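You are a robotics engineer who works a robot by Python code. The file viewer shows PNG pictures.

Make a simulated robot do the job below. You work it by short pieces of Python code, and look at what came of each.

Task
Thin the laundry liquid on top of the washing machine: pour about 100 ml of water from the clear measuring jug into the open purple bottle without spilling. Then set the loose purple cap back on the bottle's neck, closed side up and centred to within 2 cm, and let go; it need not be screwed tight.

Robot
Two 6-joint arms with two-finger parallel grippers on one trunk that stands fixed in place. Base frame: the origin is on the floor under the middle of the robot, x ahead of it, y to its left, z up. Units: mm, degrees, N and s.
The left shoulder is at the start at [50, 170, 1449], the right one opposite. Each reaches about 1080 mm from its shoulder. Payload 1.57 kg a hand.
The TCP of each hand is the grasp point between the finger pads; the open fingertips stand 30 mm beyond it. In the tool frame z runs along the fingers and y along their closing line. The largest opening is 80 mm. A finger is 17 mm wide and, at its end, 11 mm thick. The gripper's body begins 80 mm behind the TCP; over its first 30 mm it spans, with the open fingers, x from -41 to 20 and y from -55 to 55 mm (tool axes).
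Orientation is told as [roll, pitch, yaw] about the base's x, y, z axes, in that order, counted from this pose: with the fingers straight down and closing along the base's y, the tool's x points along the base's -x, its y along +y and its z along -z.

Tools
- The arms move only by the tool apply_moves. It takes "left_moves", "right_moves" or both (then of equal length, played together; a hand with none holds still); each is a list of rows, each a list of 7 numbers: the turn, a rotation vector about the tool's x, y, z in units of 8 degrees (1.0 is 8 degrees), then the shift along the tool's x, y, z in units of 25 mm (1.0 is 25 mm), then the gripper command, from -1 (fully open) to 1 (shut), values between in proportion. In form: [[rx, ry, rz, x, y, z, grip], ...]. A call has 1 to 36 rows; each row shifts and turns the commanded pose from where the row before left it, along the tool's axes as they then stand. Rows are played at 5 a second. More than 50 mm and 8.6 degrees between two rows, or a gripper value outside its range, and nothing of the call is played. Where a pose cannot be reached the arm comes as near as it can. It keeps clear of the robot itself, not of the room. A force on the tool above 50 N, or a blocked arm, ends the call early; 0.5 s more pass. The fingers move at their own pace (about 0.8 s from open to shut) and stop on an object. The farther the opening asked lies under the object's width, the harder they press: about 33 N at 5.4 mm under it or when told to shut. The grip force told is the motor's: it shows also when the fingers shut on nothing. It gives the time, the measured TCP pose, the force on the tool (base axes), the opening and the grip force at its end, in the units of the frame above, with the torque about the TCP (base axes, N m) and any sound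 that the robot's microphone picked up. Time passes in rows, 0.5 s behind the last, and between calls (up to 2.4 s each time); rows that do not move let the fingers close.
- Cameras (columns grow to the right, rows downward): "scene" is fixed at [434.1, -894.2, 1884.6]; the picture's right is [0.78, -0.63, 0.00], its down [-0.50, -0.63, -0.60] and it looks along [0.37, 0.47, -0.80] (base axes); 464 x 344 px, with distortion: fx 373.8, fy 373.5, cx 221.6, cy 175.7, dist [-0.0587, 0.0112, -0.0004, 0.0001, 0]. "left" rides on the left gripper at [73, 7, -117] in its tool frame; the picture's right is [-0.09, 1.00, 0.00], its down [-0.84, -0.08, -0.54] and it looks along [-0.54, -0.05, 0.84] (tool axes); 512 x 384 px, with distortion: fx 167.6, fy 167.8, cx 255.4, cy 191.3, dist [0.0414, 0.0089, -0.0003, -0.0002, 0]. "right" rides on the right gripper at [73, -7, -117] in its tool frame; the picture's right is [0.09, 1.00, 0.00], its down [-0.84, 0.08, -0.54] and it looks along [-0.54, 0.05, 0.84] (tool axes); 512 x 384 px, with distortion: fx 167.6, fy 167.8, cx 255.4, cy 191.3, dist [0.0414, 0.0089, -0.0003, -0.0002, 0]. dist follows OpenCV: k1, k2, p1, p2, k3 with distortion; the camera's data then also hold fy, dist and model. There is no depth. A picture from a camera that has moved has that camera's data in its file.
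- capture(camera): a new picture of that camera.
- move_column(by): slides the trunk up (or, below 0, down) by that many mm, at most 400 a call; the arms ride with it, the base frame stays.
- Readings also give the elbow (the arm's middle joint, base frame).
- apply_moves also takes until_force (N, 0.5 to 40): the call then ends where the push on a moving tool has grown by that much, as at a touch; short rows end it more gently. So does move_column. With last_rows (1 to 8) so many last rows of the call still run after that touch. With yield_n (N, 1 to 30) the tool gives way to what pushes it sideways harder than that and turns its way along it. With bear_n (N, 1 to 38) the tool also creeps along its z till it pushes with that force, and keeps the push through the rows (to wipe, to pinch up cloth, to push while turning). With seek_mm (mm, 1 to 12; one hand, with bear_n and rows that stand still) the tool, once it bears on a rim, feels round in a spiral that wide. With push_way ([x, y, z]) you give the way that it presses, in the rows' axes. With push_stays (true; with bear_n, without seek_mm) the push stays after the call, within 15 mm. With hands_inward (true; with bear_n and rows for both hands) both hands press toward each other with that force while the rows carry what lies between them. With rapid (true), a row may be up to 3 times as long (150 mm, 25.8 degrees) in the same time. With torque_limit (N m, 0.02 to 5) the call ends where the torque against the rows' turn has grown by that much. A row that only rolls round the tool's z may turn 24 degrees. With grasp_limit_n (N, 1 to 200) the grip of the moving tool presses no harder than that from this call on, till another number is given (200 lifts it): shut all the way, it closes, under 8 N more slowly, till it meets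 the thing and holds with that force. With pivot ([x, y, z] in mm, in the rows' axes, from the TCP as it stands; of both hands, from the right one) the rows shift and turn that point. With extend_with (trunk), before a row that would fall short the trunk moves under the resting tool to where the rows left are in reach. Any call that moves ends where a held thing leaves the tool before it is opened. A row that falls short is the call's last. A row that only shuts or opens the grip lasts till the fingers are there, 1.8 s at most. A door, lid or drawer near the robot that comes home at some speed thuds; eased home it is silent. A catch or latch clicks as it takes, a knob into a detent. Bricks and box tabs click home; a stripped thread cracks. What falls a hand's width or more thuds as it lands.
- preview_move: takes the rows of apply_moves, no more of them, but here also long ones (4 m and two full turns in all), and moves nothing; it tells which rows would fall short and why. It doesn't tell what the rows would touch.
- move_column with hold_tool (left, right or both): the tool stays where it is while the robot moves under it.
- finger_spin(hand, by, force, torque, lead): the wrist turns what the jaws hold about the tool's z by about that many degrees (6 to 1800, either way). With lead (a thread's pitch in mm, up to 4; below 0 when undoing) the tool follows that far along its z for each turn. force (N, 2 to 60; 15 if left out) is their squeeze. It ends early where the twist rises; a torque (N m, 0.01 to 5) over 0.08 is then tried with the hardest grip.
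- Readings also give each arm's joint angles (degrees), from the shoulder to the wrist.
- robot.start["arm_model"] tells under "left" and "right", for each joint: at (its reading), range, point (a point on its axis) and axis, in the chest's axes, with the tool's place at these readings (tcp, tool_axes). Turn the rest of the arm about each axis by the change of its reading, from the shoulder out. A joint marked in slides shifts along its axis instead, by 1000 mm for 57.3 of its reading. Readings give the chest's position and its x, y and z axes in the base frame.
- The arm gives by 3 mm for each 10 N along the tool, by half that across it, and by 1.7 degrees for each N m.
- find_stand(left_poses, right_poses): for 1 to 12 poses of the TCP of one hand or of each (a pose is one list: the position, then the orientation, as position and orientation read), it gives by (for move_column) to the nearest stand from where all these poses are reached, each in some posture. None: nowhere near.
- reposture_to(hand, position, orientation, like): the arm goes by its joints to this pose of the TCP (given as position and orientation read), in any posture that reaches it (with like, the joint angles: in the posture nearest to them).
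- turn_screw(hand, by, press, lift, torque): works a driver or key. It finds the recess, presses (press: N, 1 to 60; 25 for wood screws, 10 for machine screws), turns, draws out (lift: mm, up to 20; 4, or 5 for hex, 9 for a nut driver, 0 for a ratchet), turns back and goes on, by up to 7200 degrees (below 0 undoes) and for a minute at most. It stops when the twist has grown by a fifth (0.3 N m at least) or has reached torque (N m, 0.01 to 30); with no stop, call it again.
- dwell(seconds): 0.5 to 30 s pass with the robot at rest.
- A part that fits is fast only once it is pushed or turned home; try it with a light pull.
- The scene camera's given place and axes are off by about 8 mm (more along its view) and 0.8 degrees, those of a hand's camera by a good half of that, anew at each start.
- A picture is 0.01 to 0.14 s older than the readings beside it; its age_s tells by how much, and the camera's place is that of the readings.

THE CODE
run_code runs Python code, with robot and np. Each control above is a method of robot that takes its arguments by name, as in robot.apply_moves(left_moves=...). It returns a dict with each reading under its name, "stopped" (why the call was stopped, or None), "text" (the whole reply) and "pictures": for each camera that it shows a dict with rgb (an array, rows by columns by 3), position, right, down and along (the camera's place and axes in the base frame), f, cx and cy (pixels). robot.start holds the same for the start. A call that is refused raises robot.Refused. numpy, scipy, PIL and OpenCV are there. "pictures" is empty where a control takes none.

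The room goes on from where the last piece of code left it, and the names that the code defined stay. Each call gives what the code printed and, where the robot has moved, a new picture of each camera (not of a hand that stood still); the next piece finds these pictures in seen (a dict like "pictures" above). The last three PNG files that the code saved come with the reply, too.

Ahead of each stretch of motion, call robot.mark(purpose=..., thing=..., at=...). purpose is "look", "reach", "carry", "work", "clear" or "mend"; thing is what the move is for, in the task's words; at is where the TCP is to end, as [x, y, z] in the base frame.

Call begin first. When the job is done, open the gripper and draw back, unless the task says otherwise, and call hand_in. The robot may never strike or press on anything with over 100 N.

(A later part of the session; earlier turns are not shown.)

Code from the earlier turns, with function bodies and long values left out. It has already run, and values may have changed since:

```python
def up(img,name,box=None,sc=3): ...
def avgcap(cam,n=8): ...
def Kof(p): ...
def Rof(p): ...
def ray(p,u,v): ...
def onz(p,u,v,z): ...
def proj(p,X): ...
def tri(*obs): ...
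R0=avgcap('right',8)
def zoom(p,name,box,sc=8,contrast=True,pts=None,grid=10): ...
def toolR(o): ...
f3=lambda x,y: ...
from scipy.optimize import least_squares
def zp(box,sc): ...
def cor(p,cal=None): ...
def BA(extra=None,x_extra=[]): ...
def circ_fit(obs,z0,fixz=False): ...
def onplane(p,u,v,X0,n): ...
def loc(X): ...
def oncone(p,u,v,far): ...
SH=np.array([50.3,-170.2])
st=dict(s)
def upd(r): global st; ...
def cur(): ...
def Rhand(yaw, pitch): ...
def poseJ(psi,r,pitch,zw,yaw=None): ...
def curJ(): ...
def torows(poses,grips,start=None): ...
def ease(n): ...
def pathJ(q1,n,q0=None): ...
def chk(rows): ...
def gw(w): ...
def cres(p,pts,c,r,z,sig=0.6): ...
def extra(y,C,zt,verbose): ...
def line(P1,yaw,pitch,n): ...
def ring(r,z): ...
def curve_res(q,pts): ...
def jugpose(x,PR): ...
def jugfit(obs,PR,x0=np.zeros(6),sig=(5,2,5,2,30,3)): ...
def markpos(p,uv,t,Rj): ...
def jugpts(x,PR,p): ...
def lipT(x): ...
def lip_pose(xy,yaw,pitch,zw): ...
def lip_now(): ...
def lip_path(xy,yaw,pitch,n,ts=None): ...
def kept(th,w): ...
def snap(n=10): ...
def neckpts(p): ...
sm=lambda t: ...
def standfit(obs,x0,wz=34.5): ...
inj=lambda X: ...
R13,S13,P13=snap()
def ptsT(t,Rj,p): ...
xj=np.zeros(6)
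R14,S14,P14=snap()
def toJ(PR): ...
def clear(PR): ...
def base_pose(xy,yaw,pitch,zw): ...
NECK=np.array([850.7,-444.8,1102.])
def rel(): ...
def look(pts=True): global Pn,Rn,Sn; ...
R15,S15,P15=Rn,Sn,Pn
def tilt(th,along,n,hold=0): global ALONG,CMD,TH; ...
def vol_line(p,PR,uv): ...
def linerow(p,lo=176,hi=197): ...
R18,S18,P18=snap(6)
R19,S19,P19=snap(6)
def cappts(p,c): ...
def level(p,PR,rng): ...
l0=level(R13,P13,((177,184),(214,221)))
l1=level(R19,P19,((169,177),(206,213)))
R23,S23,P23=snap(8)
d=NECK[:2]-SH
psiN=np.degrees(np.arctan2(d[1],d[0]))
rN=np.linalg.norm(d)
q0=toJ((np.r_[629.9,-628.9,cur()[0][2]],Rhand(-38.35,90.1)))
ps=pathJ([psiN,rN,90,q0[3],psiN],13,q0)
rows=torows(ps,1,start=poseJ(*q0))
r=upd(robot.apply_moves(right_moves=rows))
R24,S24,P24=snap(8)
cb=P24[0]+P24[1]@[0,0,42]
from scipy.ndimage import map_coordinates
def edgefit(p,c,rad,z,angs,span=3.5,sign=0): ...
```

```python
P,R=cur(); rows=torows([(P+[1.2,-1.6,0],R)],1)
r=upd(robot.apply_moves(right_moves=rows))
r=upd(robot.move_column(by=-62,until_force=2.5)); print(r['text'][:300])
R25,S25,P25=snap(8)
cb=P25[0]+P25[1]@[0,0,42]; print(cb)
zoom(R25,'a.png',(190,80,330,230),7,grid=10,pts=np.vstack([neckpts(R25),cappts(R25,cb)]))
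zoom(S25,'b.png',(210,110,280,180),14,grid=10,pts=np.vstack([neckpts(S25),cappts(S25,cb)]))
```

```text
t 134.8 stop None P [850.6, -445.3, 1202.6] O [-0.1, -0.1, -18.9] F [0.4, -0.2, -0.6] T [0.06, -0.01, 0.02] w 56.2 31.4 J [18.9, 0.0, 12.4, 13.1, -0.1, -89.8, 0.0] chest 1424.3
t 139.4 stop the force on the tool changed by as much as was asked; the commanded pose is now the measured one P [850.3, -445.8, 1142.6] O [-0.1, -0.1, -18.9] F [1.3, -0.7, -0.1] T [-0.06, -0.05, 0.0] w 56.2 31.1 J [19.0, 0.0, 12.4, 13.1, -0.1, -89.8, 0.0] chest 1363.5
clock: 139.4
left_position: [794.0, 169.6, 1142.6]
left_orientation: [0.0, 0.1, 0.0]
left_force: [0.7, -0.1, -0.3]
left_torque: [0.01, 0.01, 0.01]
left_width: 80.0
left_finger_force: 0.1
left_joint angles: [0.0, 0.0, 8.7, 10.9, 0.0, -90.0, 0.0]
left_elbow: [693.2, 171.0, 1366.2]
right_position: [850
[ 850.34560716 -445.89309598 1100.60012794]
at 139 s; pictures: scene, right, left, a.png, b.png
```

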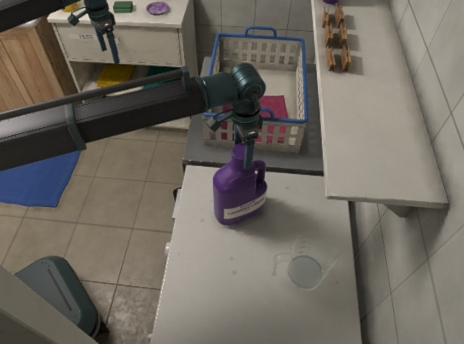

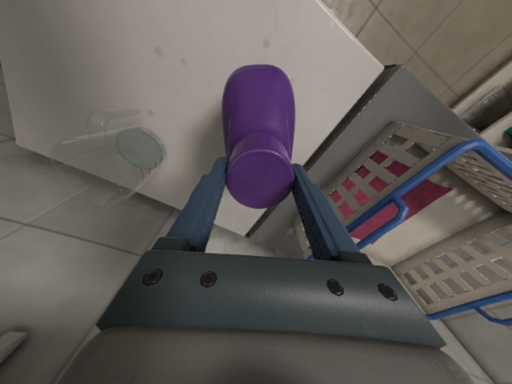

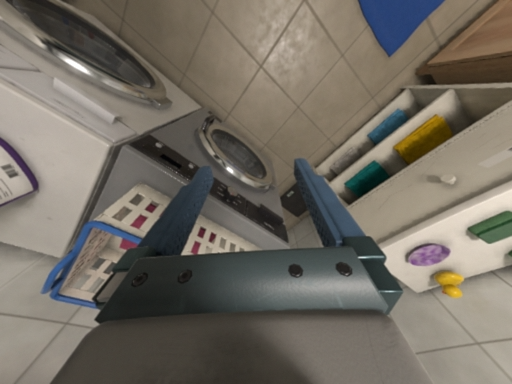

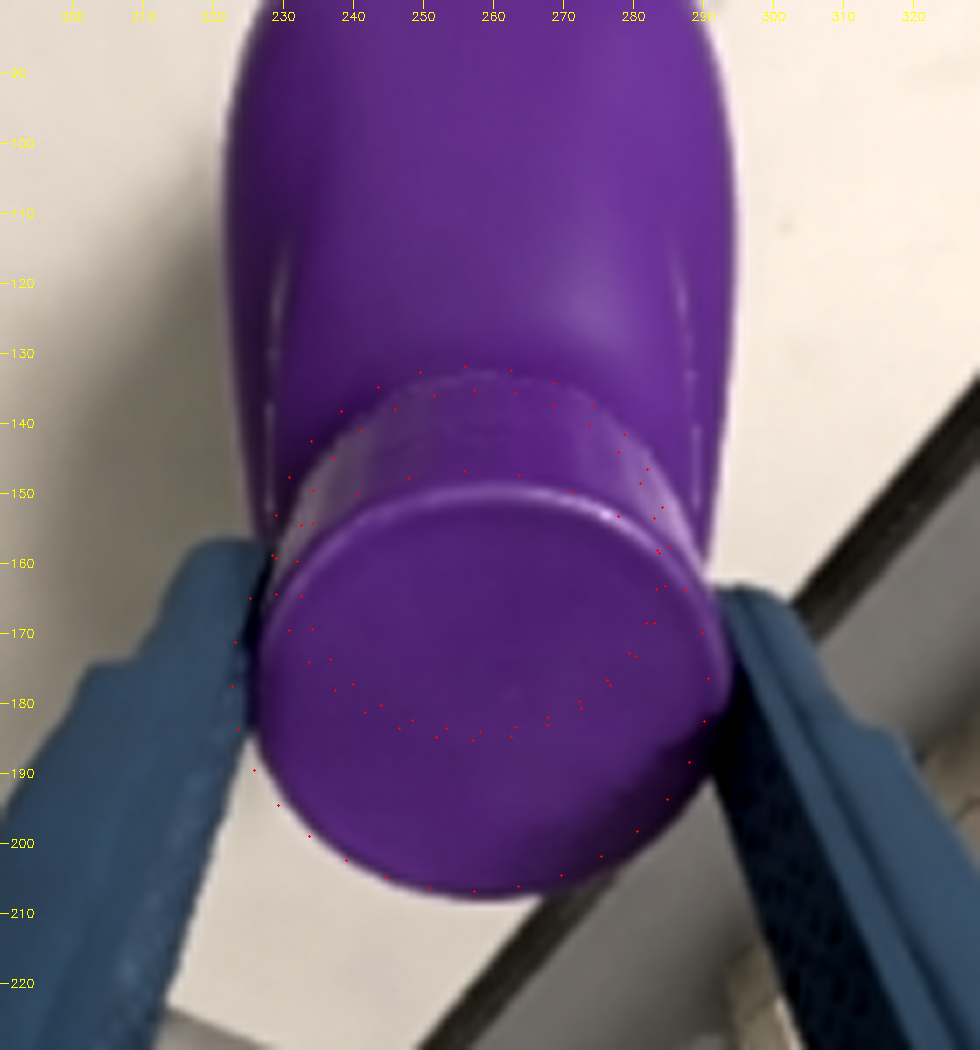

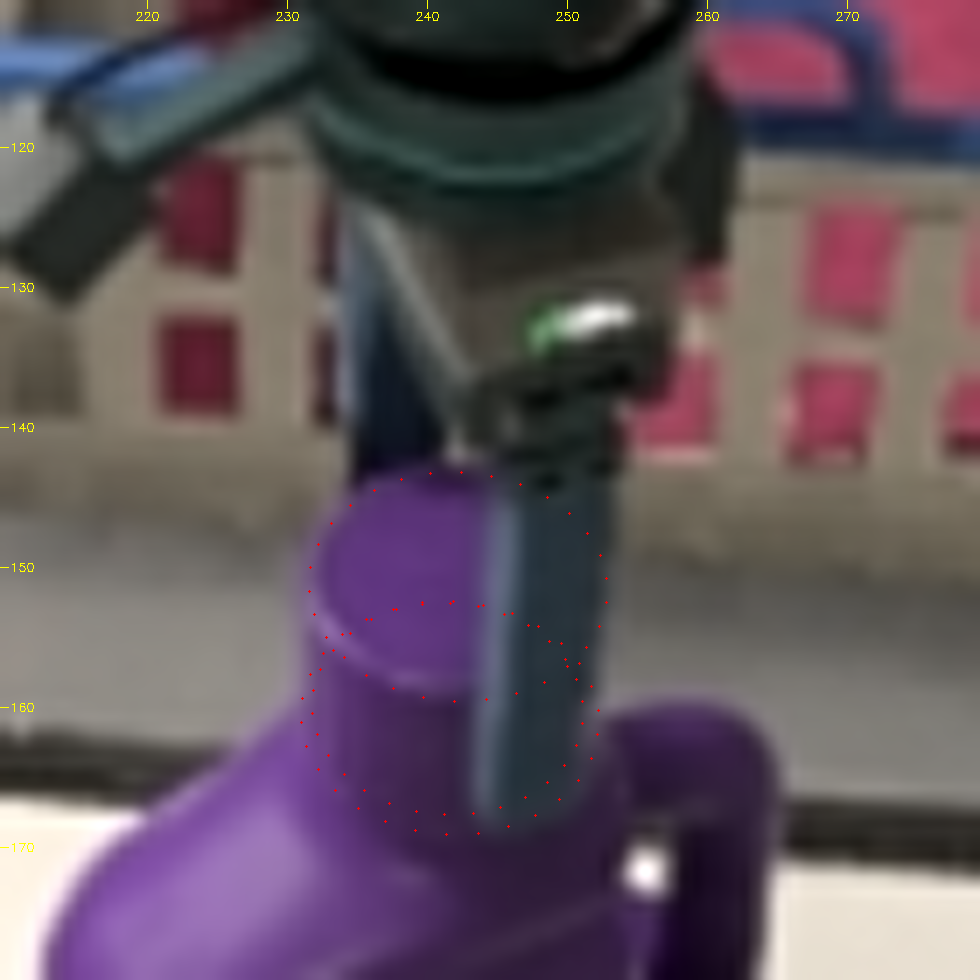

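```python
robot.mark(purpose='clear',thing='loose purple cap',at=[850,-445,1238])
r=upd(robot.apply_moves(right_moves=[[0,0,0,0,0,0,-1]]*2))
if r['right_width']>75: r=upd(robot.move_column(by=95))
R26,S26,P26=snap(8)
c=np.r_[NECK[:2],1102]
print('cap top',edgefit(R26,c,27.4,1141,np.arange(-85,45,5),span=3))
zoom(R26,'a.png',(100,40,380,230),4,grid=20,pts=cappts(R26,c))
zoom(S26,'b.png',(170,90,370,330),5,grid=20,pts=cappts(S26,c))
```

```text
t 140.3 stop None P [850.7, -445.6, 1142.3] O [-0.1, -0.1, -18.9] F [-0.7, -0.5, -0.9] T [0.0, 0.01, -0.01] w 80.2 0.1 J [18.9, 0.0, 12.4, 13.1, -0.1, -89.8, 0.0] chest 1363.3
t 142.0 stop None P [851.8, -445.1, 1237.0] O [0.0, -0.1, -19.0] F [0.8, 0.0, 0.1] T [-0.01, 0.03, 0.05] w 80.2 0.2 J [18.9, 0.0, 12.4, 13.1, -0.1, -89.8, 0.0] chest 1459.0
cap top (array([ 851.5, -445.8,   27.2]), array([ 851.2, -445.7]))
at 142 s; pictures: scene, right, left, a.png, b.png
```

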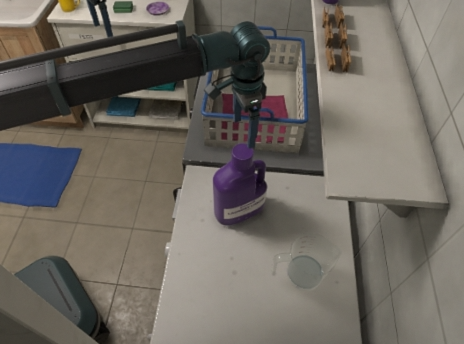

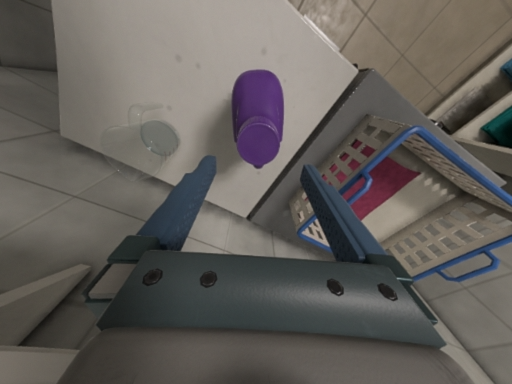

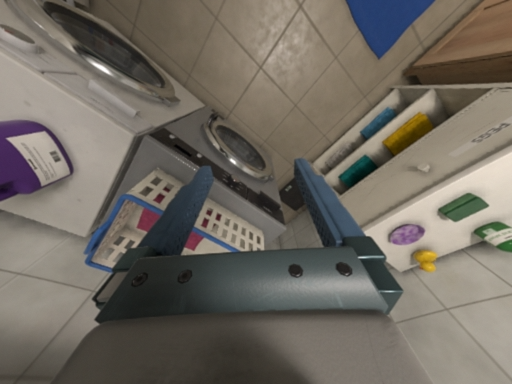

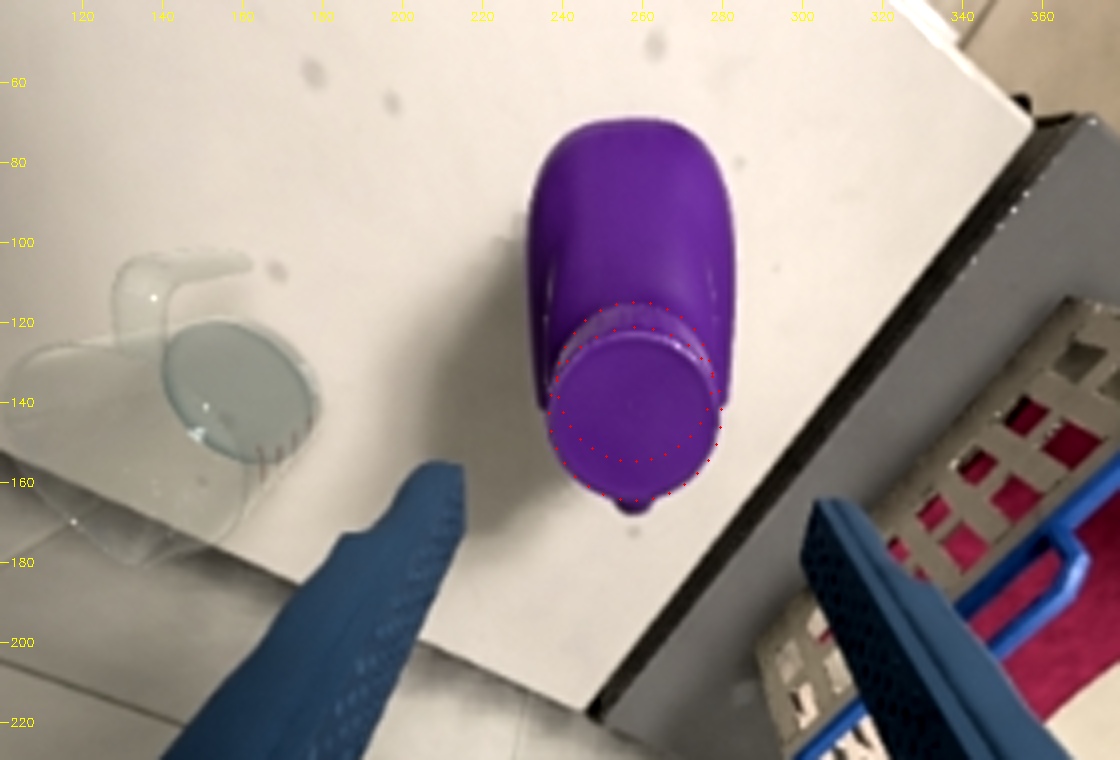

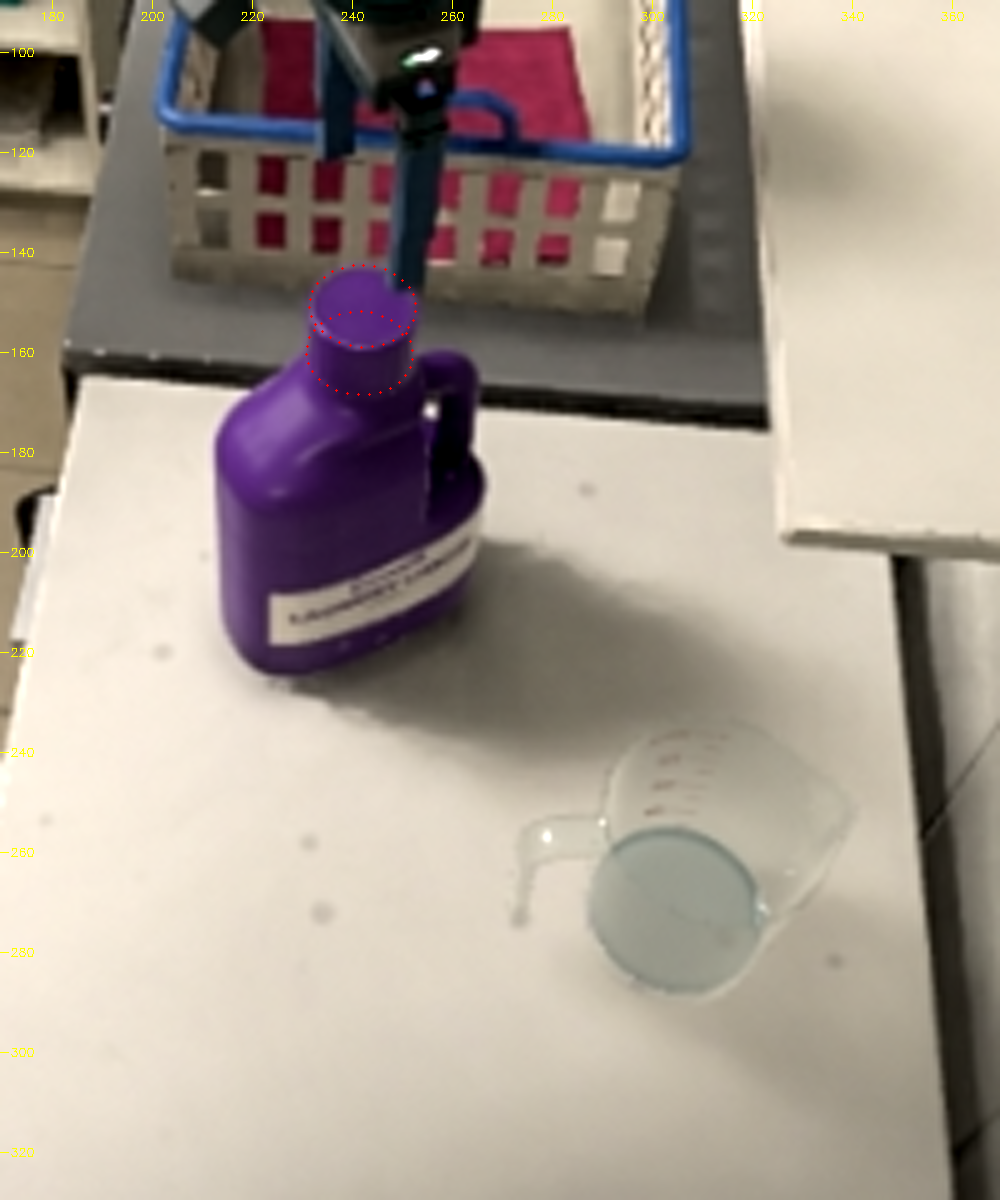

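Request:
hand_in()

```text
Handed in.
```

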